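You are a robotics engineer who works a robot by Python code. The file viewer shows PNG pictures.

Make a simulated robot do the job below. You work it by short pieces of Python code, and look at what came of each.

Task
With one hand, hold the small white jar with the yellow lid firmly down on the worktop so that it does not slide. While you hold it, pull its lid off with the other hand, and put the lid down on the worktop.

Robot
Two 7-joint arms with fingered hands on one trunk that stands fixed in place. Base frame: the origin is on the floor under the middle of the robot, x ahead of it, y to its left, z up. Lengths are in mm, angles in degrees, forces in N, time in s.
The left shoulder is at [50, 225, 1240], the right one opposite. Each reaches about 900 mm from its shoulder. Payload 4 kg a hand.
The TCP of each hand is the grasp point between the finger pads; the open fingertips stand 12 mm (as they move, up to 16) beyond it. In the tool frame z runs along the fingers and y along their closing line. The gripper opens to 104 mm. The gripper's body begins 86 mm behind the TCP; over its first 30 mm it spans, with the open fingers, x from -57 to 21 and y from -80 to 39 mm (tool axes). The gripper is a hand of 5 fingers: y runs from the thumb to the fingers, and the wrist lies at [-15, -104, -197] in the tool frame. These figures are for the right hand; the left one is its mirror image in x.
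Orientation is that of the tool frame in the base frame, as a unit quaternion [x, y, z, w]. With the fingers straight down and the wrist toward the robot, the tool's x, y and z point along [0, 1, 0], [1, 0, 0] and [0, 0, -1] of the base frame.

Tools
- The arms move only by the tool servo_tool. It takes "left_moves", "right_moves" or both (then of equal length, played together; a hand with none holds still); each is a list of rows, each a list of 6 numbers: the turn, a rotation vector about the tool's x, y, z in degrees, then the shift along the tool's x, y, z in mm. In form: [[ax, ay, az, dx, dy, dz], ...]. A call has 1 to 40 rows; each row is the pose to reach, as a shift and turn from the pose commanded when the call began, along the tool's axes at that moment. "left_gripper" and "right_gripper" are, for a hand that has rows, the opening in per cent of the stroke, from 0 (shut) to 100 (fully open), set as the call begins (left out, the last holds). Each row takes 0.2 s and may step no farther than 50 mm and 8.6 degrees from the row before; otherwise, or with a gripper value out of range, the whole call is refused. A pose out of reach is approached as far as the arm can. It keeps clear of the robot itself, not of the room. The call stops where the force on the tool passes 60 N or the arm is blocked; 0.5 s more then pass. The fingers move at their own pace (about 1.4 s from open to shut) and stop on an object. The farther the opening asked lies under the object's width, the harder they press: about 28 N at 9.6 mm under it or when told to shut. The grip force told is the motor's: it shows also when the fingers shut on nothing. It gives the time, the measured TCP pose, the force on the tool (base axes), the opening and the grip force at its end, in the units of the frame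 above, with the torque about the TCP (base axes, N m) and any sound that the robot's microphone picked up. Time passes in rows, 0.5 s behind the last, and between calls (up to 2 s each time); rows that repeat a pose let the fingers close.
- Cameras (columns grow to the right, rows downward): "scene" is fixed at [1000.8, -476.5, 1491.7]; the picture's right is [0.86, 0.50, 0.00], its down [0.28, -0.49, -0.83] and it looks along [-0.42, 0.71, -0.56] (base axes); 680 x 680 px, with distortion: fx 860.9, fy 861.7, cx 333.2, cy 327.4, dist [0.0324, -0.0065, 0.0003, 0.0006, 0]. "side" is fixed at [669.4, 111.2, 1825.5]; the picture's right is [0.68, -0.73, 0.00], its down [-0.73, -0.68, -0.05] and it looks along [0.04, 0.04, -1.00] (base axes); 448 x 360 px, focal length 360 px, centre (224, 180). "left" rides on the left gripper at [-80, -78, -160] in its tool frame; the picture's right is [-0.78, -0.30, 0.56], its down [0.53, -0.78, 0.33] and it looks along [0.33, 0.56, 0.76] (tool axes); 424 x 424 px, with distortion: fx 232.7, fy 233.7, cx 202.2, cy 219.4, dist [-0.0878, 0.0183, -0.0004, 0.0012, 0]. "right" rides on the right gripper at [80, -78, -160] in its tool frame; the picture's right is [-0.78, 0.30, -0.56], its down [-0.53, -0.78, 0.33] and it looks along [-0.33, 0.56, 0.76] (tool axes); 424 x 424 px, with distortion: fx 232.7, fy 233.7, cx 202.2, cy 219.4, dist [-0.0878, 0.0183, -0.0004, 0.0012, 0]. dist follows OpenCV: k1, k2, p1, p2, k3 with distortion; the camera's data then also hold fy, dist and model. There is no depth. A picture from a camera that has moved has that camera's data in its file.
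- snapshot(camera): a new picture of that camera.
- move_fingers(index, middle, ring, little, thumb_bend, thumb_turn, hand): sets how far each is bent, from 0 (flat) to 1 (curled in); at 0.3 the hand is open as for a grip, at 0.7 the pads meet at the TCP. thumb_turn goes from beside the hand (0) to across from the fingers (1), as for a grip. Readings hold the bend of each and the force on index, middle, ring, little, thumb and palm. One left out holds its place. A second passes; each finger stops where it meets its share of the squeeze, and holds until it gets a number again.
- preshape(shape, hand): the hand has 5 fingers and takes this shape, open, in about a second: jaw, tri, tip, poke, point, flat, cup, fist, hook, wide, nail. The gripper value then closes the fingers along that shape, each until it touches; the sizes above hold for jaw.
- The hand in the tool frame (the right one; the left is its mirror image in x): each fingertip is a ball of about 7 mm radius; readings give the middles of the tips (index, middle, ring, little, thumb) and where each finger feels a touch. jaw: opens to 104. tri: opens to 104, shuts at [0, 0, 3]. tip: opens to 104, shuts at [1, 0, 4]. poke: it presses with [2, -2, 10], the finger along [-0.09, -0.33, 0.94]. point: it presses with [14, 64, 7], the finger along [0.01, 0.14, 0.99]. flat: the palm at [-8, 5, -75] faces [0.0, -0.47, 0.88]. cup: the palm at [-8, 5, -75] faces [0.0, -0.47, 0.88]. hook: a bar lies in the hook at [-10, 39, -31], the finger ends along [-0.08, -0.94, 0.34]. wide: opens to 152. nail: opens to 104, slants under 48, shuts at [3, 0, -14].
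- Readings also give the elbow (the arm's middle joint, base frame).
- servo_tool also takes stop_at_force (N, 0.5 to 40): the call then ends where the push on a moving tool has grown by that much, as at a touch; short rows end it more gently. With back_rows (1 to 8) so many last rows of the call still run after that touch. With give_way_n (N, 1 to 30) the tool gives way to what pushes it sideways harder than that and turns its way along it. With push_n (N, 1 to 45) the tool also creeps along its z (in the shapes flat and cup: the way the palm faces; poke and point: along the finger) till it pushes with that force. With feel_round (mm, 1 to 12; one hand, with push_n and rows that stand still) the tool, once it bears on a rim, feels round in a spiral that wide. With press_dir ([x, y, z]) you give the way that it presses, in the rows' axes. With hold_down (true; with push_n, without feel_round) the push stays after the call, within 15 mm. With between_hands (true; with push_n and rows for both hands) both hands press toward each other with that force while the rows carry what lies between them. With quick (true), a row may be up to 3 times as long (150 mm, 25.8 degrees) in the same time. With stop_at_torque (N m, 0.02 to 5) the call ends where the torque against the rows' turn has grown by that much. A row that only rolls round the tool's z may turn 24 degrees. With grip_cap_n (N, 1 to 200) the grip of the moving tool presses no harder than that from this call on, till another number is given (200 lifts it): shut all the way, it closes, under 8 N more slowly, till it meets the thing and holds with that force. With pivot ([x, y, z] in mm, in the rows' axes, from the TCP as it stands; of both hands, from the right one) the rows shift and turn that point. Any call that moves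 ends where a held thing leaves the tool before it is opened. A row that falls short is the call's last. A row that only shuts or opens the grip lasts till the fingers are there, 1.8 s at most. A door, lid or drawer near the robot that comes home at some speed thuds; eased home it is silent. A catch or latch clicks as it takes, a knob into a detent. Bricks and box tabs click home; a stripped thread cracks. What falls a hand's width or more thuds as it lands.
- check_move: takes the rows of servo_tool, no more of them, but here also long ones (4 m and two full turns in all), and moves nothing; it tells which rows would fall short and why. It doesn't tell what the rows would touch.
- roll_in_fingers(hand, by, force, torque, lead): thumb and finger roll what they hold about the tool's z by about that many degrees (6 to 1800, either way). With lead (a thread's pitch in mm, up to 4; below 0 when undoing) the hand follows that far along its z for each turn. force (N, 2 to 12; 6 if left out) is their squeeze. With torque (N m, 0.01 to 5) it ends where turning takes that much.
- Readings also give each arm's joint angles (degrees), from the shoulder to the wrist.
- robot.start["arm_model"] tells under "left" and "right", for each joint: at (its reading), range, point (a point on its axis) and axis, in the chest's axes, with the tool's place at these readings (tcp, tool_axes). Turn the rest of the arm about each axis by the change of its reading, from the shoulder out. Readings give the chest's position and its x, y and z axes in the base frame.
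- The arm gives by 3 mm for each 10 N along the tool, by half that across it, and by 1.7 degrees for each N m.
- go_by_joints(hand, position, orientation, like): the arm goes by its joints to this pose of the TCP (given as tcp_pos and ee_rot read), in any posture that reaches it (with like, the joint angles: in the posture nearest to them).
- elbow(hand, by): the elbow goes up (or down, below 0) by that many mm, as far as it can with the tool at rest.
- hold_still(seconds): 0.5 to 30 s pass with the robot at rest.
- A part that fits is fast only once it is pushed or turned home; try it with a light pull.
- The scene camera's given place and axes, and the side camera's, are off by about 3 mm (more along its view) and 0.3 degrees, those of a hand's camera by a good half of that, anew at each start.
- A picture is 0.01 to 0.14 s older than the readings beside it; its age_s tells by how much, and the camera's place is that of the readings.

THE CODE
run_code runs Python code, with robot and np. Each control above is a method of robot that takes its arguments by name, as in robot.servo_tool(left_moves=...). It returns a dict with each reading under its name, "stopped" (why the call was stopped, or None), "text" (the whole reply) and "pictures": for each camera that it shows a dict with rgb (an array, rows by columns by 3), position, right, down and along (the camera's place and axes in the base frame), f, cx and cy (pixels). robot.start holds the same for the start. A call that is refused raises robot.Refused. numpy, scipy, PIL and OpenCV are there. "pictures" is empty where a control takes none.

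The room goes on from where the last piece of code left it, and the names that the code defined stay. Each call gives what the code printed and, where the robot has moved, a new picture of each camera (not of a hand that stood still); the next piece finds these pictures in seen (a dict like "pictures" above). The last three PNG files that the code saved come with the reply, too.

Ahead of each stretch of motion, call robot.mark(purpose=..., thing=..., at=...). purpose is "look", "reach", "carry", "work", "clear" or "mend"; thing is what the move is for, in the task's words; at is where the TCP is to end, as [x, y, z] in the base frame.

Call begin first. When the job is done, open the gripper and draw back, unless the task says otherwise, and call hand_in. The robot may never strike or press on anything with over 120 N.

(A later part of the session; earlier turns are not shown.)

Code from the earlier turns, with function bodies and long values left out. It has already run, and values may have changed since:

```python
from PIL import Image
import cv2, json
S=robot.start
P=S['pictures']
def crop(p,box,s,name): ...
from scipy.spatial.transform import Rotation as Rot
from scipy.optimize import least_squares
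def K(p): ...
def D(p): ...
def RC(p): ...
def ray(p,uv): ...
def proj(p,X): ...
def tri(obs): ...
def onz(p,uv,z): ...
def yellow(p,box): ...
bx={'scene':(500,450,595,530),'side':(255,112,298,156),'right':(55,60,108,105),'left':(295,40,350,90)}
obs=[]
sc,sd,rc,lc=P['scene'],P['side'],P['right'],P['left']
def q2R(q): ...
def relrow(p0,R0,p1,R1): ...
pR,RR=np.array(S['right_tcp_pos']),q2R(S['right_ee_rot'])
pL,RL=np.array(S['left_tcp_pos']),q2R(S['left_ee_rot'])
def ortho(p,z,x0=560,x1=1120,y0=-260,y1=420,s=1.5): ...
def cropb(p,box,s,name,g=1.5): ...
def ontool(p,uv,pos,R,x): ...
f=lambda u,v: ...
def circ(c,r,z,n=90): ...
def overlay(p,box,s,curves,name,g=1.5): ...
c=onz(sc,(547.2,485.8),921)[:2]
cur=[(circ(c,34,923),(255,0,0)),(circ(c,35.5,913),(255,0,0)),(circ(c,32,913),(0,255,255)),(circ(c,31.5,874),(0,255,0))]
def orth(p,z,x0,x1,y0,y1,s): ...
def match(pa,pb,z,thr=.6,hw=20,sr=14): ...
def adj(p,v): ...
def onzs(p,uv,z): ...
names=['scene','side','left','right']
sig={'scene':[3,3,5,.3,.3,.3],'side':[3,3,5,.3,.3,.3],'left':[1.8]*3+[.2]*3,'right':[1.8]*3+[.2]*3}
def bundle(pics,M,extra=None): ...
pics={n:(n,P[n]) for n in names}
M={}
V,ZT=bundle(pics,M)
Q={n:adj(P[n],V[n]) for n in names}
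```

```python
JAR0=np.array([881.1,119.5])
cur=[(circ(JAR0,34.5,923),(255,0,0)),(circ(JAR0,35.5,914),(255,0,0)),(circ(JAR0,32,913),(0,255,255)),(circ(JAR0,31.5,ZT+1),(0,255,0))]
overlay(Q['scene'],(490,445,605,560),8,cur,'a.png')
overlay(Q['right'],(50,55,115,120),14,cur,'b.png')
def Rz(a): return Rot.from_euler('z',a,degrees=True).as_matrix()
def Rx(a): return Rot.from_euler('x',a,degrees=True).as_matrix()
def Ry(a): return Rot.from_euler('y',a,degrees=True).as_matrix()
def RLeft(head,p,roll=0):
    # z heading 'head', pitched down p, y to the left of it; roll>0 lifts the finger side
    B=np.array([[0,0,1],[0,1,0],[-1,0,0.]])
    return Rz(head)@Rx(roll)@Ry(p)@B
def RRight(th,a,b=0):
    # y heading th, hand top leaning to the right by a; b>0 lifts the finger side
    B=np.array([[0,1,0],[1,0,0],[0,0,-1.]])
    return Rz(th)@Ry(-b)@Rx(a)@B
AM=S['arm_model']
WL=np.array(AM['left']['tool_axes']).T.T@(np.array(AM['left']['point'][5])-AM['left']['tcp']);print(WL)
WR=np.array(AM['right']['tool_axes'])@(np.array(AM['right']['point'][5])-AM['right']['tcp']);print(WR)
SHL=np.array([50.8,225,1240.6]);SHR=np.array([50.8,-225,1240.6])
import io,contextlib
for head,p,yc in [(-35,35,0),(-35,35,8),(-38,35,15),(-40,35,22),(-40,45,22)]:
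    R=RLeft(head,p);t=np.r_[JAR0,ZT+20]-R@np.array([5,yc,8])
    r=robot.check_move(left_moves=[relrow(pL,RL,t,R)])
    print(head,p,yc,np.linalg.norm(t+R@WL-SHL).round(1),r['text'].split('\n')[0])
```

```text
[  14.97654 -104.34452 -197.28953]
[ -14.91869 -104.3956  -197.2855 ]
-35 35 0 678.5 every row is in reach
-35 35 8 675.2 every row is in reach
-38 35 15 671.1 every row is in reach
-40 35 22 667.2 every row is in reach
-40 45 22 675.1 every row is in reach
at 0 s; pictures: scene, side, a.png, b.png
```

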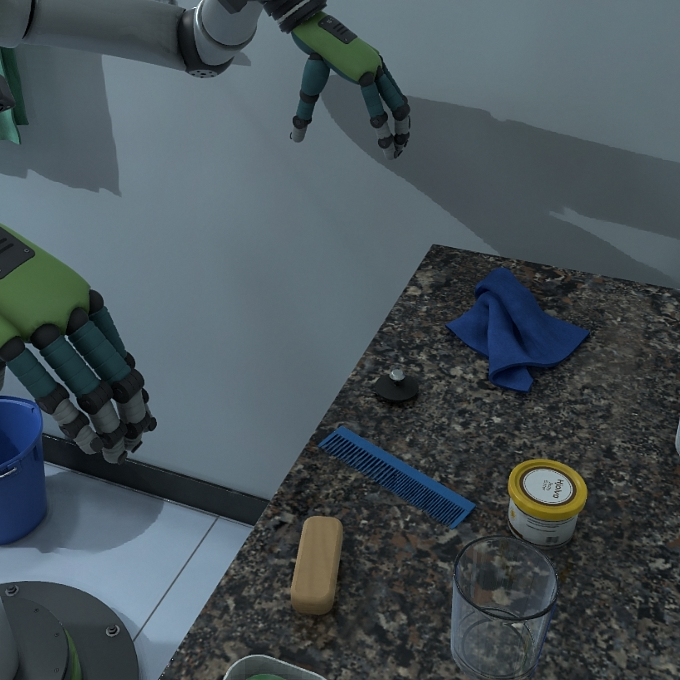

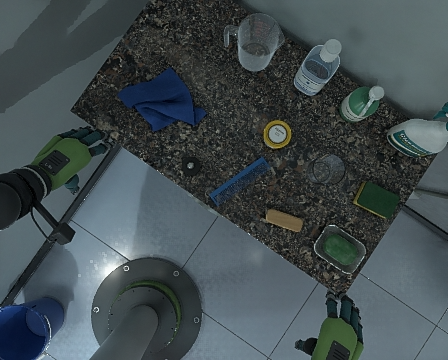

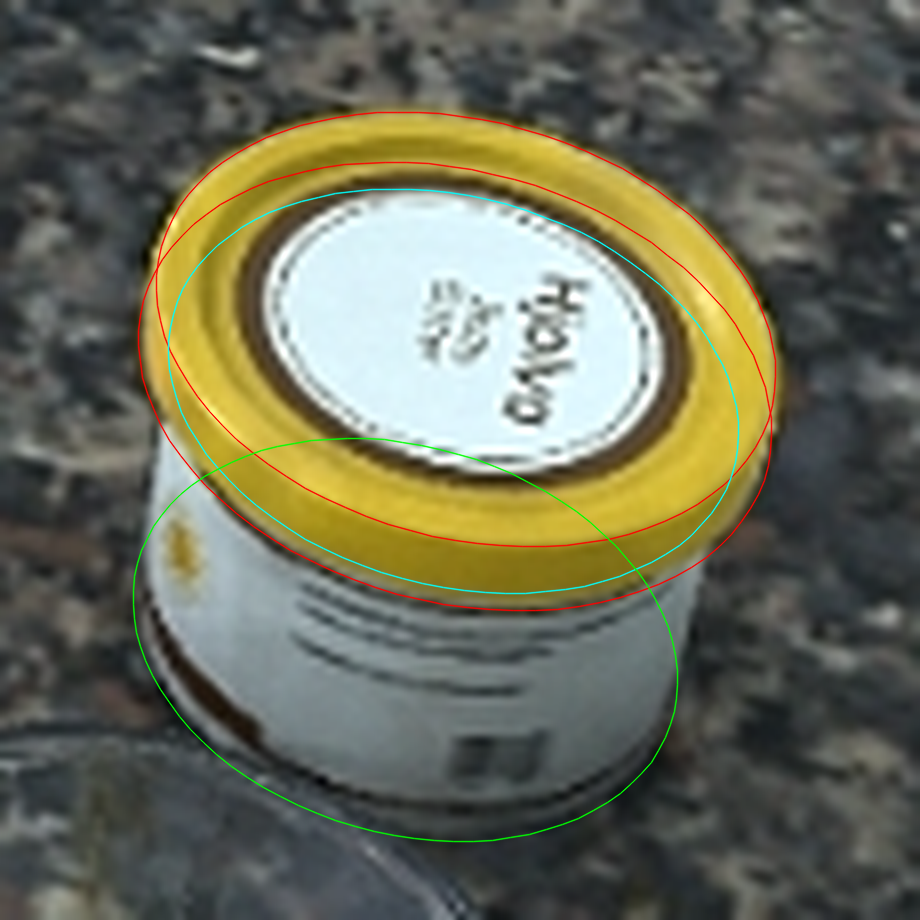

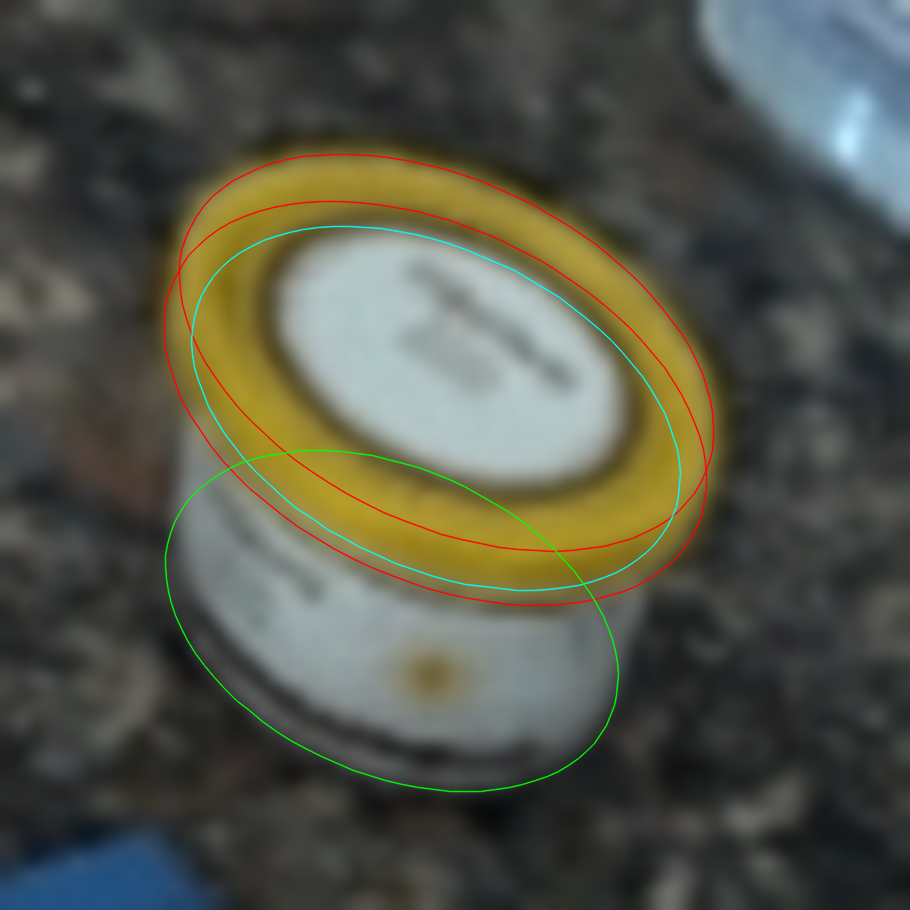

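```python
OPEN={'index':[(-14,26,-80),(-10,45,-38),(-8,53,-13),(-6,58,3.6)],
'middle':[(8,30,-78),(10,62,-42),(11,65,-12),(11,59,4)],
'ring':[(28,23,-79),(28,52,-43),(28,60,-16),(27,60,0)],
'little':[(47,15,-81),(45,35,-49),(44,47,-32),(43,57,-19)],
'thumb':[(-5,-35,-97),(-3,-45,-50),(-1,-54,-18),(0,-59,2)]}
CURL={'index':[(-14,26,-80),(-10,18,-35),(-8,-7,-40),(-8,-10,-57)],
'middle':[(8,30,-78),(10,22,-31),(10,-7,-37),(10,-10,-54)],
'ring':[(28,23,-79),(28,16,-33),(27,-11,-39),(27,-14,-55)],
'little':[(47,15,-81),(45,9,-44),(44,-11,-48),(43,-14,-63)]}
RAD={n:[9.5,8.5,7.3] for n in OPEN};RAD['thumb']=[14,10,8];RAD['little']=[9,8,7]
def finger(n,y):
    if y=='curl': return np.array(CURL[n],float)
    J=np.array(OPEN[n],float);b=J[0];v=J[3]-b;L=np.hypot(v[1],v[2])
    a=np.arcsin(np.clip((y-b[1])/L,-1,1))-np.arctan2(v[1],v[2])
    return b+(J-b)@Rx(-np.degrees(a)).T
def seg(a,b,r,lab,st=3):
    a=np.array(a,float);b=np.array(b,float);n=max(2,int(np.linalg.norm(b-a)/st)+1)
    return [(a+(b-a)*t,r,lab) for t in np.linspace(0,1,n)]
def hand(cfg,side):
    L=[]
    for n in OPEN:
        J=finger(n,cfg[n])
        for k in range(3): L+=seg(J[k],J[k+1],RAD[n][k],n+str(k))
    for n in ['index','middle','ring','little']:
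        m=np.array(OPEN[n][0],float);L+=seg((15+(m[0]-15)*.6,-48,-124),m,12.5,'palm',6)
    L+=seg((15,-104,-197),(15,-68,-149),42,'wrist',10)
    L+=seg((-80,-78,-160),(-88,-91,-178),24,'cam',10)+seg((-80,-85,-170),(0,-75,-160),8,'stalk',10)
    X=np.array([l[0] for l in L])
    if side=='right': X[:,0]*=-1
    return X,np.array([l[1] for l in L]),np.array([l[2] for l in L])
def dcyl(X,c,r,z0,z1):
    dr=np.hypot(X[:,0]-c[0],X[:,1]-c[1])-r;dz=np.maximum(z0-X[:,2],X[:,2]-z1)
    return np.where((dr>0)&(dz>0),np.hypot(dr,dz),np.maximum(dr,dz))
from scipy.optimize import brentq
from scipy.spatial.distance import cdist
def close(n,t,R,side,c,r,lo,hi):
    def g(y):
        p=finger(n,y)[3].copy()
        if side=='right': p[0]*=-1
        w=t+R@p;return np.hypot(*(w[:2]-c))-r-7
    return brentq(g,lo,hi)
def leftgrip(c,head,p,roll,yc,s0,h,act,other):
    R=RLeft(head,p,roll);f=Rz(head)
    # TCP at height h; jar axis s0 ahead of the TCP and yc to its left
    t=np.r_[c,ZT+h]-f@np.array([s0,yc,0])
    cfg=dict(other)
    for n in act: cfg[n]=close(n,t,R,'left',c,31.7,yc+5,95)
    cfg['thumb']=close('thumb',t,R,'left',c,31.7,-80,yc-5)
    return t,R,cfg
def rightgrip(c,th,a,b,sx,h,act,other,yc=0):
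    R=RRight(th,a,b);t=np.r_[c,ZT+h]-Rz(th)@np.array([yc,sx,0]);cfg=dict(other)
    for n in act: cfg[n]=close(n,t,R,'right',c,35.3,yc+5,95)
    cfg['thumb']=close('thumb',t,R,'right',c,35.3,-80,yc-5)
    return t,R,cfg
def world(t,R,cfg,side):
    X,r,l=hand(cfg,side);return t+X@R.T,r,l
def tipsw(t,R,cfg,side,ns):
    m=np.array([-1,1,1]) if side=='right' else 1
    return {n:t+R@(finger(n,cfg[n])[3]*m) for n in ns}
def mn(d,l): i=d.argmin();return f'{d[i]:.1f}({l[i]})'
def pair(A,B):
    d=cdist(A[0],B[0])-A[1][:,None]-B[1][None];i,j=np.unravel_index(d.argmin(),d.shape);return d[i,j],A[2][i],B[2][j]
def repL(c,head,*a):
    t,R,cfg=leftgrip(c,head,*a);W=world(t,R,cfg,'left');X,r,l=W
    tp=tipsw(t,R,cfg,'left',list(a[5])+['thumb'])
    k=np.array([not any(x.startswith(n) for n in tp) for x in l])
    print(a[:6],'reach',np.linalg.norm(t+R@WL-SHL).round(1),'table',mn(X[:,2]-r-ZT,l),'lid',mn(dcyl(X,c,35.3,ZT+43.5,ZT+52.5)-r,l),'body',mn((dcyl(X,c,32,ZT,ZT+44)-r)[k],l[k]),{n:(Rz(head).T@(v-np.r_[c,ZT])).round(0).tolist() for n,v in tp.items()})
    return W
OT={'ring':'curl','little':'curl'}
for p,roll,yc,s0,h in [(35,0,8,8,26),(35,0,8,12,26),(40,0,12,10,25),(40,0,5,10,25)]:
    repL(JAR0,-37,p,roll,yc,s0,h,['index','middle'],OT)
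for p,roll,yc,s0,h in [(35,0,12,4,26),(35,5,12,4,24),(40,5,15,4,22),(38,8,15,4,21)]:
    repL(JAR0,-38,p,roll,yc,s0,h,['middle'],{**OT,'index':95})
for p,roll,yc,s0,h in [(40,0,8,12,21),(45,0,12,12,17)]:
    repL(JAR0,-38,p,roll,yc,s0,h,['index'],{**OT,'middle':'curl'})
```

```text
(35, 0, 8, 8, 26, ['index', 'middle']) reach 672.0 table 5.4(middle2) lid -5.1(index1) body 10.2(ring0) {'index': [1.0, 39.0, 27.0], 'middle': [-8.0, 38.0, 13.0], 'thumb': [-4.0, -38.0, 23.0]}
(35, 0, 8, 12, 26, ['index', 'middle']) reach 668.7 table 5.3(middle2) lid -3.3(index1) body 14.2(ring0) {'index': [-3.0, 39.0, 27.0], 'middle': [-12.0, 37.0, 13.0], 'thumb': [-8.0, -38.0, 23.0]}
(40, 0, 12, 10, 25, ['index', 'middle']) reach 671.6 table 4.8(middle2) lid -5.6(index1) body 11.9(ring0) {'index': [-2.0, 39.0, 26.0], 'middle': [-12.0, 37.0, 12.0], 'thumb': [-7.0, -38.0, 22.0]}
(40, 0, 5, 10, 25, ['index', 'middle']) reach 674.7 table 4.1(middle2) lid -4.1(index1) body 12.9(ring0) {'index': [-0.0, 39.0, 25.0], 'middle': [-11.0, 37.0, 11.0], 'thumb': [-6.0, -38.0, 22.0]}
(35, 0, 12, 4, 26, ['middle']) reach 673.2 table 5.4(little0) lid 0.8(thumb1) body 5.8(ring0) {'middle': [-5.0, 38.0, 13.0], 'thumb': [-0.0, -39.0, 23.0]}
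(35, 5, 12, 4, 24, ['middle']) reach 673.6 table 4.2(little0) lid 4.3(thumb1) body 5.8(ring0) {'middle': [-5.0, 38.0, 15.0], 'thumb': [-0.0, -39.0, 19.0]}
(40, 5, 15, 4, 22, ['middle']) reach 674.8 table 7.0(middle2) lid 4.7(thumb1) body 5.8(ring0) {'middle': [-6.0, 38.0, 14.0], 'thumb': [-1.0, -39.0, 17.0]}
(38, 8, 15, 4, 21, ['middle']) reach 674.3 table 5.0(little0) lid 7.3(thumb1) body 5.8(ring0) {'middle': [-6.0, 38.0, 16.0], 'thumb': [-1.0, -39.0, 15.0]}
(40, 0, 8, 12, 21, ['index']) reach 672.9 table 5.8(little0) lid -2.6(index1) body 2.9(middle0) {'index': [-3.0, 39.0, 21.0], 'thumb': [-8.0, -38.0, 18.0]}
(45, 0, 12, 12, 17, ['index']) reach 676.5 table 5.9(thumb2) lid -3.9(index1) body 0.7(middle0) {'index': [-3.0, 39.0, 17.0], 'thumb': [-9.0, -38.0, 14.0]}
at 0 s; pictures: none, as the robot has not moved
```

```python
def repR(c,WLft,th,a,b,sx,h,act,other,op=9,pr=True):
    t,R,cfg=rightgrip(c,th,a,b,sx,h,act,other);W=world(t,R,cfg,'right')
    c2=dict(cfg)
    for n in act:c2[n]=cfg[n]+op
    c2['thumb']-=op;W2=world(t,R,c2,'right')
    tp=tipsw(t,R,cfg,'right',list(act)+['thumb'])
    big=np.isin(W[2],['cam','wrist','palm','stalk']);Wb=[x[big] for x in W]
    o=(pair(W,WLft),pair(W2,WLft),pair(Wb,WLft))
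    if pr: print('   R',(th,a,b,sx,h),'reach',np.linalg.norm(t+R@WR-SHR).round(0),[(round(x[0],1),str(x[1]),str(x[2])) for x in o],[round(v[2]-ZT,1) for v in tp.values()])
    return o
c=np.array([700,52.])
for head in [-65]:
  for a in [(38,8,15,4,21,['middle'],{**OT,'index':95}),(36,8,15,6,22,['middle'],{**OT,'index':95}),(35,14,12,2,25,['middle','ring'],{'little':'curl','index':95})]:
    W=repL(c,head,*a)
    for d in [-20,-10,0,10]:
        for tl in [10,18]:
            repR(c,W,head+90+d,tl,0,0,53,['index','middle'],OT)
```

```text
(38, 8, 15, 4, 21, ['middle']) reach 528.6 table 5.0(little0) lid 7.3(thumb1) body 5.8(ring0) {'middle': [-6.0, 38.0, 16.0], 'thumb': [-1.0, -39.0, 15.0]}
   R (5, 10, 0, 0, 53) reach 605.0 [(np.float64(-1.1), 'thumb2', 'thumb1'), (np.float64(-2.7), 'thumb2', 'thumb1'), (np.float64(32.4), 'cam', 'cam')] [np.float64(46.0), np.float64(43.0), np.float64(48.5)]
   R (5, 18, 0, 0, 53) reach 600.0 [(np.float64(-1.3), 'thumb2', 'thumb1'), (np.float64(-2.9), 'thumb2', 'thumb1'), (np.float64(35.5), 'cam', 'cam')] [np.float64(47.1), np.float64(41.8), np.float64(48.6)]
   R (15, 10, 0, 0, 53) reach 609.0 [(np.float64(2.9), 'thumb2', 'thumb1'), (np.float64(3.6), 'thumb2', 'thumb1'), (np.float64(25.7), 'cam', 'cam')] [np.float64(46.0), np.float64(43.0), np.float64(48.5)]
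   R (15, 18, 0, 0, 53) reach 610.0 [(np.float64(2.7), 'thumb2', 'thumb1'), (np.float64(3.4), 'thumb2', 'thumb1'), (np.float64(36.1), 'cam', 'cam')] [np.float64(47.1), np.float64(41.8), np.float64(48.6)]
   R (25, 10, 0, 0, 53) reach 618.0 [(np.float64(6.4), 'index2', 'middle1'), (np.float64(8.9), 'index2', 'index1'), (np.float64(24.1), 'cam', 'cam')] [np.float64(46.0), np.float64(43.0), np.float64(48.5)]
   R (25, 18, 0, 0, 53) reach 624.0 [(np.float64(6.6), 'index2', 'middle1'), (np.float64(9.0), 'index2', 'index1'), (np.float64(40.6), 'cam', 'cam')] [np.float64(47.1), np.float64(41.8), np.float64(48.6)]
   R (35, 10, 0, 0, 53) reach 630.0 [(np.float64(2.1), 'index2', 'middle1'), (np.float64(2.9), 'index1', 'index1'), (np.float64(27.8), 'cam', 'cam')] [np.float64(46.0), np.float64(43.0), np.float64(48.5)]
   R (35, 18, 0, 0, 53) reach 641.0 [(np.float64(2.3), 'index2', 'middle1'), (np.float64(3.7), 'index2', 'middle1'), (np.float64(48.6), 'cam', 'cam')] [np.float64(47.1), np.float64(41.8), np.float64(48.6)]
(36, 8, 15, 6, 22, ['middle']) reach 528.6 table 3.8(little0) lid 7.8(thumb1) body 7.7(ring0) {'middle': [-7.0, 38.0, 17.0], 'thumb': [-3.0, -39.0, 16.0]}
   R (5, 10, 0, 0, 53) reach 605.0 [(np.float64(0.1), 'thumb2', 'thumb1'), (np.float64(-1.0), 'thumb2', 'thumb1'), (np.float64(34.2), 'cam', 'cam')] [np.float64(46.0), np.float64(43.0), np.float64(48.5)]
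   R (5, 18, 0, 0, 53) reach 600.0 [(np.float64(-0.0), 'thumb2', 'thumb1'), (np.float64(-1.3), 'thumb2', 'thumb1'), (np.float64(39.5), 'cam', 'cam')] [np.float64(47.1), np.float64(41.8), np.float64(48.6)]
   R (15, 10, 0, 0, 53) reach 609.0 [(np.float64(4.1), 'thumb2', 'thumb1'), (np.float64(5.0), 'thumb2', 'thumb1'), (np.float64(28.8), 'cam', 'cam')] [np.float64(46.0), np.float64(43.0), np.float64(48.5)]
   R (15, 18, 0, 0, 53) reach 610.0 [(np.float64(3.9), 'thumb2', 'thumb1'), (np.float64(4.8), 'thumb2', 'thumb1'), (np.float64(41.0), 'cam', 'cam')] [np.float64(47.1), np.float64(41.8), np.float64(48.6)]
   R (25, 10, 0, 0, 53) reach 618.0 [(np.float64(7.3), 'index2', 'middle1'), (np.float64(9.9), 'index2', 'middle1'), (np.float64(28.6), 'cam', 'cam')] [np.float64(46.0), np.float64(43.0), np.float64(48.5)]
   R (25, 18, 0, 0, 53) reach 624.0 [(np.float64(7.5), 'index2', 'middle1'), (np.float64(10.3), 'index2', 'middle1'), (np.float64(46.5), 'cam', 'cam')] [np.float64(47.1), np.float64(41.8), np.float64(48.6)]
   R (35, 10, 0, 0, 53) reach 630.0 [(np.float64(3.2), 'index2', 'middle1'), (np.float64(4.5), 'index2', 'middle1'), (np.float64(33.5), 'cam', 'cam')] [np.float64(46.0), np.float64(43.0), np.float64(48.5)]
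   R (35, 18, 0, 0, 53) reach 641.0 [(np.float64(3.5), 'index2', 'middle1'), (np.float64(4.9), 'index2', 'middle1'), (np.float64(55.0), 'cam', 'cam')] [np.float64(47.1), np.float64(41.8), np.float64(48.6)]
(35, 14, 12, 2, 25, ['middle', 'ring']) reach 532.6 table 3.6(ring2) lid 5.0(middle1) body 22.9(little0) {'middle': [-3.0, 39.0, 24.0], 'ring': [-13.0, 37.0, 11.0], 'thumb': [2.0, -39.0, 16.0]}
   R (5, 10, 0, 0, 53) reach 605.0 [(np.float64(-0.8), 'thumb2', 'thumb1'), (np.float64(-2.5), 'thumb2', 'thumb1'), (np.float64(48.7), 'cam', 'cam')] [np.float64(46.0), np.float64(43.0), np.float64(48.5)]
   R (5, 18, 0, 0, 53) reach 600.0 [(np.float64(-0.9), 'thumb2', 'thumb1'), (np.float64(-2.8), 'thumb2', 'thumb1'), (np.float64(52.5), 'cam', 'cam')] [np.float64(47.1), np.float64(41.8), np.float64(48.6)]
   R (15, 10, 0, 0, 53) reach 609.0 [(np.float64(2.7), 'thumb2', 'thumb1'), (np.float64(3.3), 'thumb2', 'thumb1'), (np.float64(42.6), 'cam', 'cam')] [np.float64(46.0), np.float64(43.0), np.float64(48.5)]
   R (15, 18, 0, 0, 53) reach 610.0 [(np.float64(2.5), 'thumb2', 'thumb1'), (np.float64(3.0), 'thumb2', 'thumb1'), (np.float64(52.9), 'cam', 'cam')] [np.float64(47.1), np.float64(41.8), np.float64(48.6)]
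   R (25, 10, 0, 0, 53) reach 618.0 [(np.float64(-1.8), 'index2', 'middle1'), (np.float64(1.2), 'index2', 'middle1'), (np.float64(40.9), 'cam', 'cam')] [np.float64(46.0), np.float64(43.0), np.float64(48.5)]
   R (25, 18, 0, 0, 53) reach 624.0 [(np.float64(-1.5), 'index2', 'middle1'), (np.float64(1.6), 'index2', 'middle1'), (np.float64(54.8), 'palm', 'index0')] [np.float64(47.1), np.float64(41.8), np.float64(48.6)]
   R (35, 10, 0, 0, 53) reach 630.0 [(np.float64(-5.5), 'index2', 'middle1'), (np.float64(-3.8), 'index2', 'middle1'), (np.float64(44.0), 'cam', 'cam')] [np.float64(46.0), np.float64(43.0), np.float64(48.5)]
   R (35, 18, 0, 0, 53) reach 641.0 [(np.float64(-5.2), 'index2', 'middle1'), (np.float64(-3.6), 'index2', 'middle1'), (np.float64(51.5), 'palm', 'index0')] [np.float64(47.1), np.float64(41.8), np.float64(48.6)]
at 0 s; pictures: none, as the robot has not moved
```

```python
Image.fromarray(ortho(Q['scene'],ZT+2,600,950,-110,330,2.4)).save('a.png')
Image.fromarray(ortho(Q['side'],ZT+2,600,950,-110,330,2.4)).save('b.png')
print('plug',tri([(Q['scene'],(280+234/2-.25,230+288/2-.25)),(Q['side'],(60+392/3-.3,496/3-.3)),(Q['left'],(270+291/6-.4,10+1038/6-.4))]))
print('brush',tri([(Q['scene'],(280+75/2,230+655/2)),(Q['side'],(60+674/3,661/3)),(Q['right'],(96,186.5))]))
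print('glass top',tri([(Q['scene'],(280+451/2,230+695/2)),(Q['side'],(200+515/4,20+598/4)),(Q['right'],(30+735/6,20+595/6))]))
```

```text
plug (array([672.7, 229.7, 895.6]), [0.6, 1.2, 0.9])
brush (array([733.9, -43.8, 902.6]), [0.6, 1.6, 2.0])
glass top (array([893. , -31.1, 960. ]), [0.8, 0.5, 0.4])
at 0 s; pictures: a.png, b.png
```

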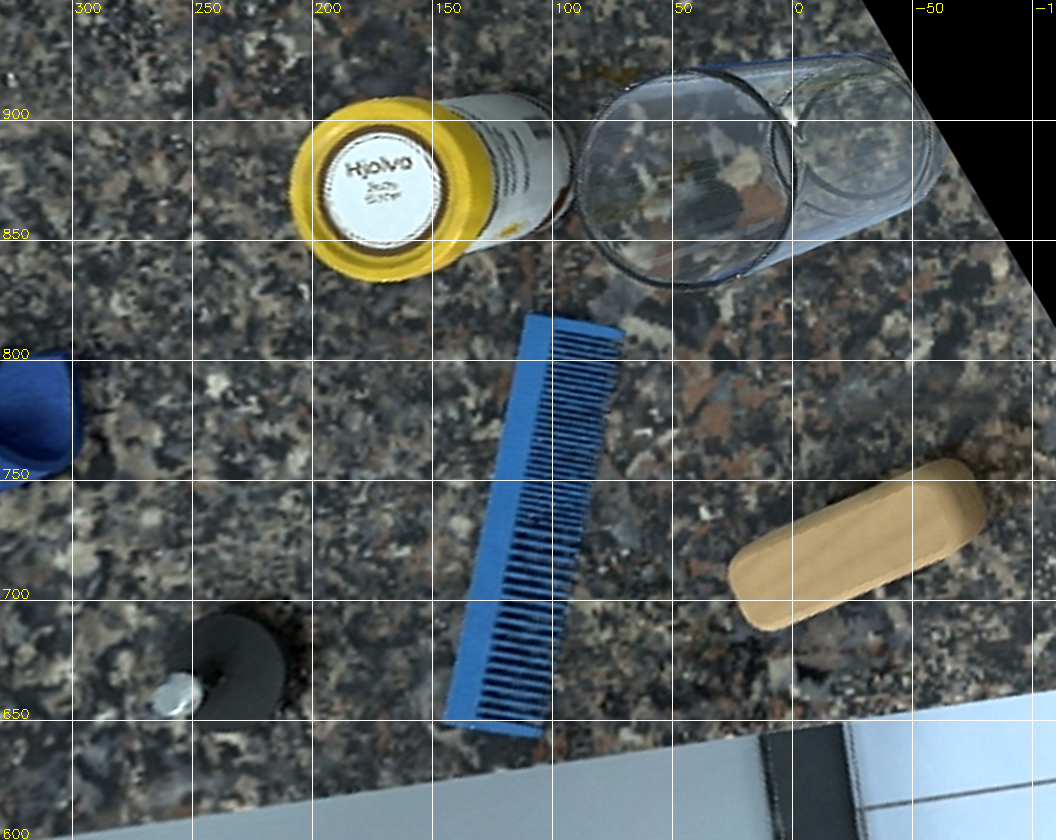

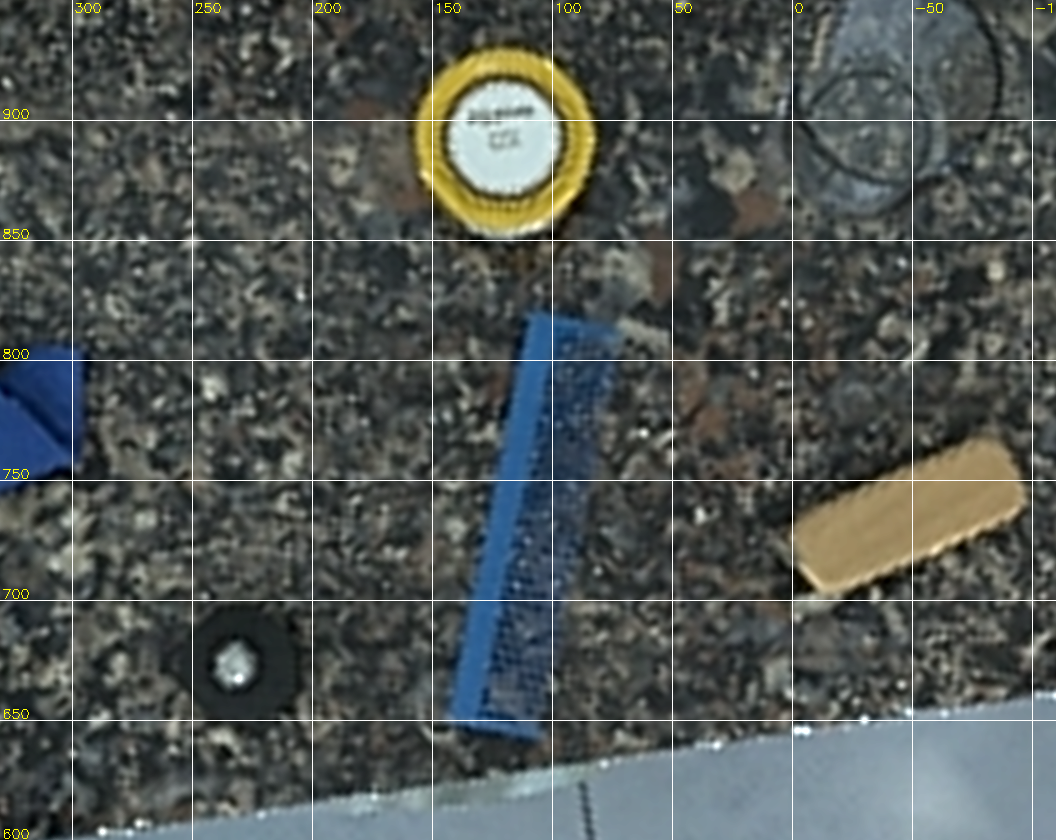

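```python
t,R,cfg=leftgrip(JAR0,-38,36,7,14,5,21,['middle'],{**OT,'index':95})
robot.mark(purpose='reach',thing='small white jar',at=t.round(0).tolist())
r=robot.move_fingers(index=0.0,middle=0.24,ring=0.0,little=0.0,thumb_bend=0.38,hand='left')
print(r['text'])
```

```text
time_s: 1.3
left_tcp_pos: [536.4, 348.3, 1101.9]
left_ee_rot: [0.658, 0.753, 0.0, 0.001]
left_wrist_force: [-0.7, 0.2, -0.2]
left_mean force: [-0.02, 0.11, -0.07]
left_ft_torque: [-0.01, 0.01, 0.0]
left_finger_gap: 112.2
left_gripper_force: 0.1
left_shape: fingers
left_bend: [0.17, 0.24, 0.0, 0.15, 0.33, 1.0]
left_finger forces: [0.0, 0.0, 0.0, 0.1, 0.0, 0.1]
left_fingertips: [[-8.6, 76.0, -5.6], [11.6, 69.3, 2.9], [33.3, 98.2, -24.1], [49.2, 67.0, -26.3], [-2.4, -51.1, 3.5]]
left_joint angles: [48.2, 57.6, -25.1, 113.8, 52.7, -95.7, 39.3]
left_elbow: [207.1, 518.7, 1121.3]
right_tcp_pos: [620.9, -178.1, 1122.7]
right_ee_rot: [0.658, 0.753, 0.0, 0.0]
right_wrist_force: [-0.2, 0.0, -0.4]
right_mean force: [-0.17, 0.12, -0.05]
right_ft_torque: [0.0, -0.02, -0.01]
right_finger_gap: 103.5
right_gripper_force: 0.1
right_shape: jaw
right_bend: [0.3, 0.3, 0.3, 0.3, 0.3, 0.97]
right_finger forces: [0.0, 0.0, 0.0, 0.0, 0.0, 0.0]
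right_fingertips: [[6.4, 57.0, 2.8], [-11.2, 58.7, 3.9], [-27.5, 59.7, -0.8], [-42.6, 57.1, -19.1], [0.0, -58.7, 1.9]]
right_joint angles: [67.3, 33.9, -43.1, 98.0, 48.4, -95.1, 34.5]
right_elbow: [332.9, -408.8, 1138.0]
chest position: [0.8, 0.0, 1240.6]
chest axes: [[1.0, 0.0, 0.0], [0.0, 1.0, 0.0], [0.0, 0.0, 1.0]]
at 1 s; pictures: scene, left, side
```

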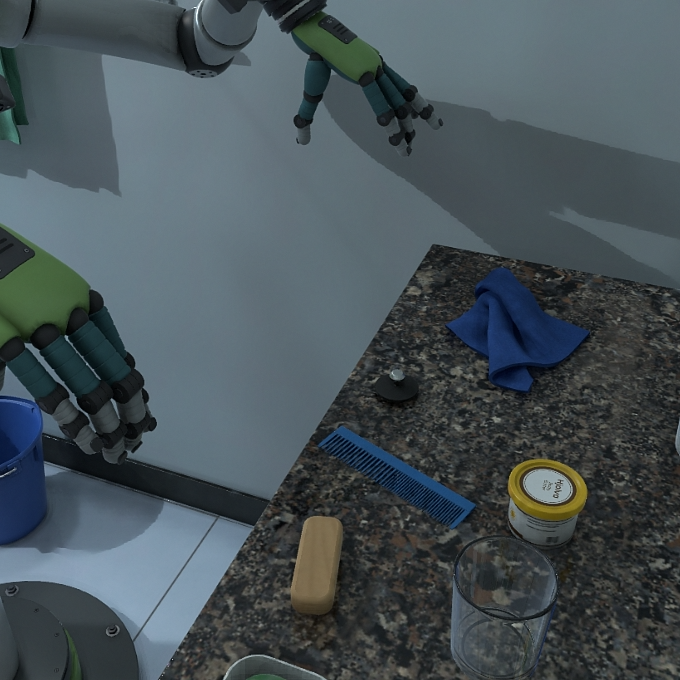

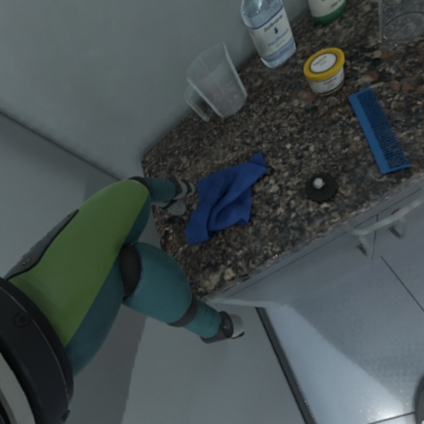

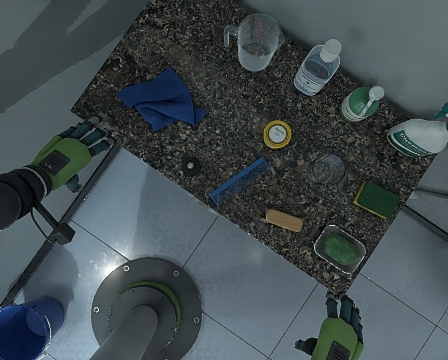

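```python
r=robot.snapshot(camera='scene');print(r['text'])
cropb(r['pictures']['scene'],(260,0,460,180),5,'a.png')
```

```text
taken
at 1 s; pictures: a.png
```

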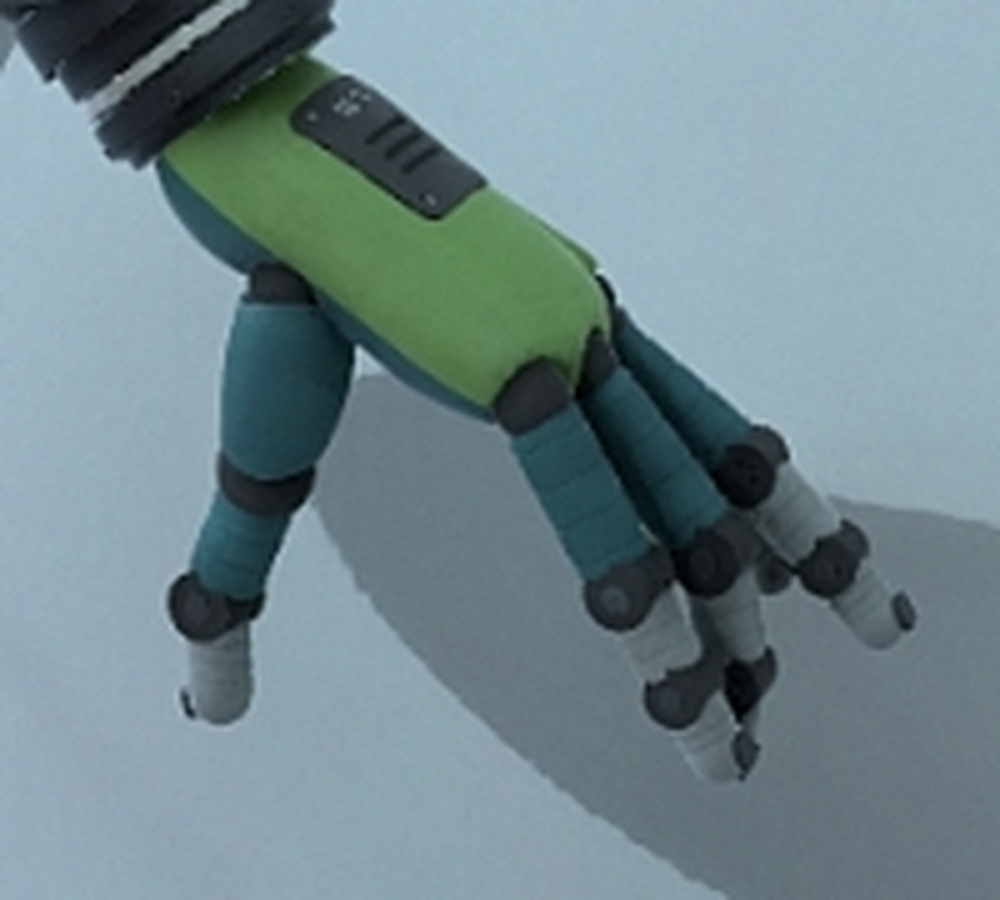

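```python
_finger=finger
def finger(n,y):
    if isinstance(y,(tuple,list)):
        b=np.array(OPEN[n][0],float);e=np.array(y,float);return np.array([b,b+(e-b)*.51,b+(e-b)*.81,e])
    return _finger(n,y)
OL={'index':(-8.6,76,-5.6),'ring':(33.3,98.2,-24.1),'little':(49.2,67,-26.3)}
CJ=np.array([714,175.])
for a in [(40,8,14,5,23),(42,8,14,5,22),(40,10,14,6,22),(38,10,12,6,23),(42,10,12,7,21),(40,12,12,6,22)]:
    repL(JAR0,-38,*a,['middle'],OL)
    W=repL(CJ,-88,*a,['middle'],OL)
    print('   plug',mn(dcyl(W[0],(672,230),24,ZT,ZT+25)-W[1],W[2]))
    for d in [-10,-5,0]:
        repR(CJ,W,2+d,12,0,0,53.5,['index','middle'],OT)
```

```text
(40, 8, 14, 5, 23, ['middle']) reach 673.9 table 4.7(little2) lid 4.0(index1) body 11.4(index1) {'middle': [-7.0, 38.0, 18.0], 'thumb': [-2.0, -39.0, 17.0]}
(40, 8, 14, 5, 23, ['middle']) reach 589.9 table 4.7(little2) lid 4.0(index1) body 11.4(index1) {'middle': [-7.0, 38.0, 18.0], 'thumb': [-2.0, -39.0, 17.0]}
   plug 4.7(thumb1)
   R (-8, 12, 0, 0, 53.5) reach 671.0 [(np.float64(0.0), 'index2', 'index1'), (np.float64(-4.0), 'index2', 'index2'), (np.float64(23.2), 'cam', 'cam')] [np.float64(46.8), np.float64(43.2), np.float64(49.0)]
   R (-3, 12, 0, 0, 53.5) reach 669.0 [(np.float64(-3.0), 'index2', 'index1'), (np.float64(-7.6), 'index2', 'index2'), (np.float64(22.2), 'cam', 'cam')] [np.float64(46.8), np.float64(43.2), np.float64(49.0)]
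   R (2, 12, 0, 0, 53.5) reach 668.0 [(np.float64(-5.4), 'index2', 'index1'), (np.float64(-10.7), 'index2', 'index2'), (np.float64(22.5), 'cam', 'cam')] [np.float64(46.8), np.float64(43.2), np.float64(49.0)]
(42, 8, 14, 5, 22, ['middle']) reach 675.3 table 5.5(little2) lid 3.3(index1) body 10.8(index1) {'middle': [-8.0, 38.0, 17.0], 'thumb': [-2.0, -39.0, 16.0]}
(42, 8, 14, 5, 22, ['middle']) reach 586.7 table 5.5(little2) lid 3.3(index1) body 10.8(index1) {'middle': [-8.0, 38.0, 17.0], 'thumb': [-2.0, -39.0, 16.0]}
   plug 4.8(thumb1)
   R (-8, 12, 0, 0, 53.5) reach 671.0 [(np.float64(-0.7), 'index2', 'index1'), (np.float64(-4.1), 'index2', 'index2'), (np.float64(21.1), 'cam', 'cam')] [np.float64(46.8), np.float64(43.2), np.float64(49.0)]
   R (-3, 12, 0, 0, 53.5) reach 669.0 [(np.float64(-3.7), 'index2', 'index1'), (np.float64(-7.6), 'index2', 'index2'), (np.float64(19.6), 'cam', 'cam')] [np.float64(46.8), np.float64(43.2), np.float64(49.0)]
   R (2, 12, 0, 0, 53.5) reach 668.0 [(np.float64(-5.9), 'index2', 'index1'), (np.float64(-11.0), 'index2', 'index2'), (np.float64(19.3), 'cam', 'cam')] [np.float64(46.8), np.float64(43.2), np.float64(49.0)]
(40, 10, 14, 6, 22, ['middle']) reach 673.5 table 6.2(little2) lid 4.0(index1) body 11.5(index1) {'middle': [-8.0, 38.0, 18.0], 'thumb': [-3.0, -39.0, 15.0]}
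(40, 10, 14, 6, 22, ['middle']) reach 589.2 table 6.2(little2) lid 4.0(index1) body 11.5(index1) {'middle': [-8.0, 38.0, 18.0], 'thumb': [-3.0, -39.0, 15.0]}
   plug 2.5(thumb1)
   R (-8, 12, 0, 0, 53.5) reach 671.0 [(np.float64(0.5), 'index2', 'index2'), (np.float64(-4.1), 'index2', 'index2'), (np.float64(30.1), 'cam', 'cam')] [np.float64(46.8), np.float64(43.2), np.float64(49.0)]
   R (-3, 12, 0, 0, 53.5) reach 669.0 [(np.float64(-2.5), 'index2', 'index1'), (np.float64(-7.5), 'index2', 'index2'), (np.float64(29.0), 'cam', 'cam')] [np.float64(46.8), np.float64(43.2), np.float64(49.0)]
   R (2, 12, 0, 0, 53.5) reach 668.0 [(np.float64(-5.1), 'index2', 'index1'), (np.float64(-10.3), 'index2', 'index2'), (np.float64(29.1), 'cam', 'cam')] [np.float64(46.8), np.float64(43.2), np.float64(49.0)]
(38, 10, 12, 6, 23, ['middle']) reach 673.4 table 5.4(little2) lid 6.1(index1) body 13.6(index1) {'middle': [-7.0, 38.0, 19.0], 'thumb': [-2.0, -39.0, 15.0]}
(38, 10, 12, 6, 23, ['middle']) reach 594.5 table 5.4(little2) lid 6.1(index1) body 13.6(index1) {'middle': [-7.0, 38.0, 19.0], 'thumb': [-2.0, -39.0, 15.0]}
   plug 2.2(thumb1)
   R (-8, 12, 0, 0, 53.5) reach 671.0 [(np.float64(2.3), 'index2', 'index1'), (np.float64(-2.7), 'index2', 'index2'), (np.float64(31.3), 'cam', 'cam')] [np.float64(46.8), np.float64(43.2), np.float64(49.0)]
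   R (-3, 12, 0, 0, 53.5) reach 669.0 [(np.float64(-0.7), 'index2', 'index1'), (np.float64(-5.9), 'index2', 'index2'), (np.float64(30.8), 'cam', 'cam')] [np.float64(46.8), np.float64(43.2), np.float64(49.0)]
   R (2, 12, 0, 0, 53.5) reach 668.0 [(np.float64(-3.2), 'index2', 'index1'), (np.float64(-8.5), 'index2', 'index2'), (np.float64(31.5), 'cam', 'cam')] [np.float64(46.8), np.float64(43.2), np.float64(49.0)]
(42, 10, 12, 7, 21, ['middle']) reach 674.9 table 5.2(thumb2) lid 5.1(index1) body 12.6(index1) {'middle': [-9.0, 38.0, 17.0], 'thumb': [-4.0, -39.0, 13.0]}
(42, 10, 12, 7, 21, ['middle']) reach 587.8 table 5.2(thumb2) lid 5.1(index1) body 12.6(index1) {'middle': [-9.0, 38.0, 17.0], 'thumb': [-4.0, -39.0, 13.0]}
   plug 1.8(thumb1)
   R (-8, 12, 0, 0, 53.5) reach 671.0 [(np.float64(1.6), 'index2', 'index1'), (np.float64(-2.2), 'index2', 'index2'), (np.float64(27.0), 'cam', 'cam')] [np.float64(46.8), np.float64(43.2), np.float64(49.0)]
   R (-3, 12, 0, 0, 53.5) reach 669.0 [(np.float64(-1.4), 'index2', 'index1'), (np.float64(-5.8), 'index2', 'index2'), (np.float64(25.5), 'cam', 'cam')] [np.float64(46.8), np.float64(43.2), np.float64(49.0)]
   R (2, 12, 0, 0, 53.5) reach 668.0 [(np.float64(-3.8), 'index2', 'index1'), (np.float64(-9.0), 'index2', 'index2'), (np.float64(25.3), 'cam', 'cam')] [np.float64(46.8), np.float64(43.2), np.float64(49.0)]
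(40, 12, 12, 6, 22, ['middle']) reach 674.6 table 5.3(thumb2) lid 5.5(index1) body 13.3(index1) {'middle': [-8.0, 38.0, 19.0], 'thumb': [-2.0, -39.0, 13.0]}
(40, 12, 12, 6, 22, ['middle']) reach 590.0 table 5.3(thumb2) lid 5.5(index1) body 13.3(index1) {'middle': [-8.0, 38.0, 19.0], 'thumb': [-2.0, -39.0, 13.0]}
   plug 1.6(thumb1)
   R (-8, 12, 0, 0, 53.5) reach 671.0 [(np.float64(1.2), 'index2', 'index1'), (np.float64(-3.6), 'index2', 'index2'), (np.float64(34.8), 'cam', 'cam')] [np.float64(46.8), np.float64(43.2), np.float64(49.0)]
   R (-3, 12, 0, 0, 53.5) reach 669.0 [(np.float64(-1.9), 'index2', 'index1'), (np.float64(-6.6), 'index2', 'index2'), (np.float64(33.6), 'cam', 'cam')] [np.float64(46.8), np.float64(43.2), np.float64(49.0)]
   R (2, 12, 0, 0, 53.5) reach 668.0 [(np.float64(-4.4), 'index2', 'index1'), (np.float64(-9.2), 'index2', 'index2'), (np.float64(33.5), 'cam', 'cam')] [np.float64(46.8), np.float64(43.2), np.float64(49.0)]
at 1 s; pictures: none, as the robot has not moved
```

```python
from scipy.spatial.transform import Slerp
from scipy.interpolate import PchipInterpolator, CubicSpline
LAST=dict(S)
def pose(side,r=None):
    r=r or LAST;return np.array(r[side+'_tcp_pos'],float),q2R(r[side+'_ee_rot'])
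def ease(n):
    u=np.arange(1,n+1)/n;return .25*u+.75*(3*u**2-2*u**3)
def bez(pts,s):
    pts=[np.array(p,float) for p in pts]
    while len(pts)>1: pts=[a+(b-a)*s for a,b in zip(pts[:-1],pts[1:])]
    return pts[0]
def arc(p0,R0,ctrl,p1,R1,n,rs=(0,1)):
    sl=Slerp([0,1],Rot.from_matrix([R0,R1]))
    ss=np.linspace(0,1,200);C=np.array([bez([p0]+list(ctrl)+[p1],s) for s in ss]);L=np.r_[0,np.cumsum(np.linalg.norm(np.diff(C,axis=0),axis=1))]
    out=[]
    for s in ease(n):
        u=np.interp(s*L[-1],L,ss)
        out.append((bez([p0]+list(ctrl)+[p1],u),sl(np.clip((s-rs[0])/(rs[1]-rs[0]),0,1)).as_matrix()))
    return out
def rows(p0,R0,path):
    rw=[[float(v) for v in relrow(p0,R0,p,R)] for p,R in path]
    pp=[(p0,R0)]+list(path)
    print('rows',len(rw),'max step',max(np.linalg.norm(a[0]-b[0]) for a,b in zip(pp[:-1],pp[1:])).round(1),max(np.degrees(Rot.from_matrix(a[1].T@b[1]).magnitude()) for a,b in zip(pp[:-1],pp[1:])).round(1))
    return rw
def show(r,sides=('left','right')):
    global LAST;LAST=r
    print('\n'.join(l for l in r['text'].split('\n') if not l.startswith('chest') and not any(l.startswith(s+'_') for s in ('left','right') if s not in sides)))
p0,R0=pose('left')
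tg,Rg,cfg=leftgrip(JAR0,-36,38,10,8,7,23,['middle'],OL)
print(np.linalg.norm(tg+Rg@WL-SHL))
pre=tg-Rg@np.array([0,0,65.])
path=arc(p0,R0,[pre-Rg@np.array([0,0,90.])],pre,Rg,14)
rw=rows(p0,R0,path)
ck=robot.check_move(left_moves=rw+[relrow(p0,R0,tg,Rg)]);print(ck['text'])
if 'every row is in reach' in ck['text']:
    robot.mark(purpose='reach',thing='small white jar',at=tg.round(0).tolist())
    r=robot.servo_tool(left_moves=rw);show(r,['left']);print(pre)
```

```text
675.5006394473727
rows 14 max step 38.5 6.4
every row is in reach
left fingertips at the last pose, as now bent (base frame): [[915.0, 176.0, 917.0], [909.0, 177.0, 895.0], [897.0, 220.0, 900.0], [871.0, 204.0, 882.0], [845.0, 75.0, 884.0]]
time_s: 4.6
left_tcp_pos: [825.3, 141.9, 932.2]
left_ee_rot: [0.313, 0.841, -0.06, 0.438]
left_wrist_force: [0.5, -0.1, 0.2]
left_ft_torque: [-0.02, 0.01, 0.01]
left_finger_gap: 136.8
left_gripper_force: 0.2
left_shape: fingers
left_bend: [0.0, 0.24, 0.0, 0.0, 0.32, 1.0]
left_finger forces: [0.0, 0.2, 0.0, 0.0, 0.0, 0.1]
left_fingertips: [[-12.1, 96.1, -24.9], [11.6, 69.3, 2.9], [33.3, 98.2, -24.1], [54.8, 77.7, -39.1], [-2.3, -51.7, 3.4]]
left_joint angles: [44.7, 5.2, -28.1, 57.3, -23.1, -42.4, 107.6]
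left_elbow: [308.4, 247.8, 1003.9]
left joints allow a turn about the tool's z of: [110.0, -80.0]
[825.21163276 141.62723107 933.35887557]
at 5 s; pictures: scene, left, side
```

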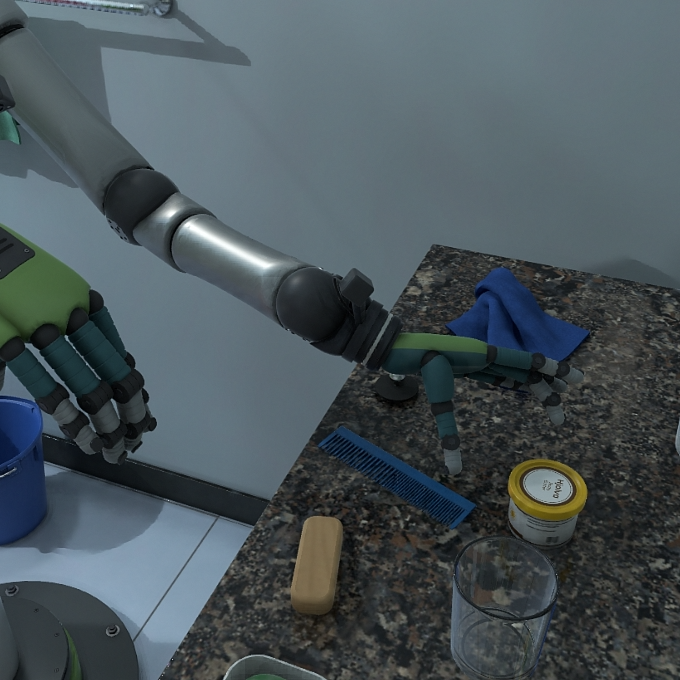

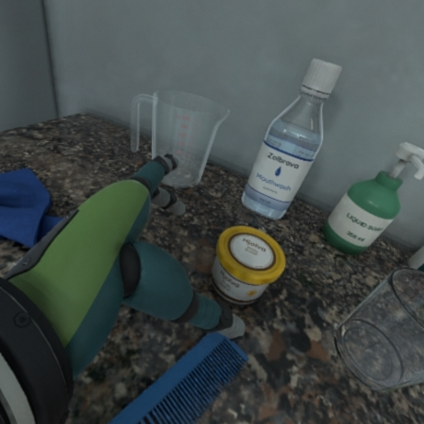

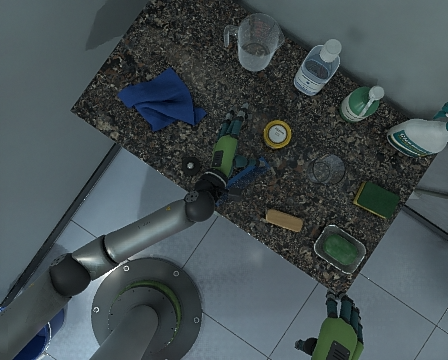

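```python
OL={'index':(-12.1,96.1,-24.9),'ring':(33.3,98.2,-24.1),'little':(54.8,77.7,-39.1)}
L1=seen['left'];print({a:b for a,b in L1.items() if a!='rgb'})
pics['left1']=('left',L1)
for a in names:
    M[a,'left1']=match(P[a],L1,872.,thr=.62);print(a,len(M[a,'left1']))
def label(p,box):
    # subpixel ellipse of the white label's edge
    s=6;im=cv2.resize(p['rgb'][box[1]:box[3],box[0]:box[2]],None,fx=s,fy=s,interpolation=cv2.INTER_CUBIC)
    h=cv2.cvtColor(im,cv2.COLOR_RGB2HSV);m=((h[...,0]>18)&(h[...,0]<35)&(h[...,1]>140)&(h[...,2]>55)).astype(np.uint8)
    cs,hi=cv2.findContours(m,cv2.RETR_CCOMP,cv2.CHAIN_APPROX_NONE);cs=sorted(cs,key=lambda c:-cv2.contourArea(c))
    return (cs[1][:,0]+.5)/s-.5+box[:2]
bx['left1']=(205,215,295,300)
LAB={k:label(pics[k][1],bx[k]) for k in bx}
def cen(p,uv,z):
    X=onzs(p,uv,z)[:,:2];e=cv2.fitEllipse((X*10).astype(np.float32));return np.array(e[0])/10,np.array(e[1])/10
V,ZT=bundle(pics,M)
Q={k:adj(p,V[n]) for k,(n,p) in pics.items()}
for z in [920,921.5,923]:
    print(z,[(k,cen(Q[k],LAB[k],z)[0].round(1).tolist()) for k in LAB])
cur=[(circ(JAR0,34.5,923),(255,0,0)),(circ(JAR0,35.3,914.5),(255,0,0)),(circ(JAR0,32,913),(0,255,255)),(circ(JAR0,30.5,ZT+1),(0,255,0))]
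p1,R1=pose('left')
for tp in LAST['left_fingertips']:
    cur.append((circ((p1+R1@tp)[:2],1,(p1+R1@tp)[2]),(255,0,255)))
overlay(Q['left1'],(140,140,310,350),5,cur,'a.png')
overlay(adj(seen['scene'],V['scene']),(400,320,620,560),4,cur,'b.png')
```

```text
{'position': array([ 699.6,  100.3, 1078.4]), 'right': array([ 0.5435, -0.8121,  0.2119]), 'down': array([-0.4403, -0.4909, -0.7518]), 'along': array([ 0.7146,  0.3154, -0.6244]), 'f': 232.7, 'cx': 202.2, 'cy': 219.4, 'fy': 233.7, 'dist': array([-0.0878,  0.0183, -0.0004,  0.0012,  0.    ]), 'model': 'radial', 'age_s': 0.035}
scene 45
side 48
left 161
right 85
z 875.0 +- 0.9 rms 0.58
scene [ 0.9  -2.34 10.19  0.31 -0.    0.04]
side [ 1.02  2.41  4.07  0.14 -0.21 -0.13]
left [ 1.68 -3.29  0.84  0.01  0.01  0.13]
right [ 0.43 -0.69 -1.7  -0.17  0.05 -0.22]
920 [('scene', [878.2, 124.7]), ('side', [880.9, 118.8]), ('right', [884.9, 122.3]), ('left', [886.2, 116.7]), ('left1', [885.7, 119.6])]
921.5 [('scene', [878.5, 123.2]), ('side', [880.6, 118.8]), ('right', [883.5, 121.4]), ('left', [884.4, 117.3]), ('left1', [884.0, 119.4])]
923 [('scene', [878.9, 121.6]), ('side', [880.2, 118.8]), ('right', [882.0, 120.4]), ('left', [882.6, 117.9]), ('left1', [882.3, 119.2])]
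at 5 s; pictures: a.png, b.png
```

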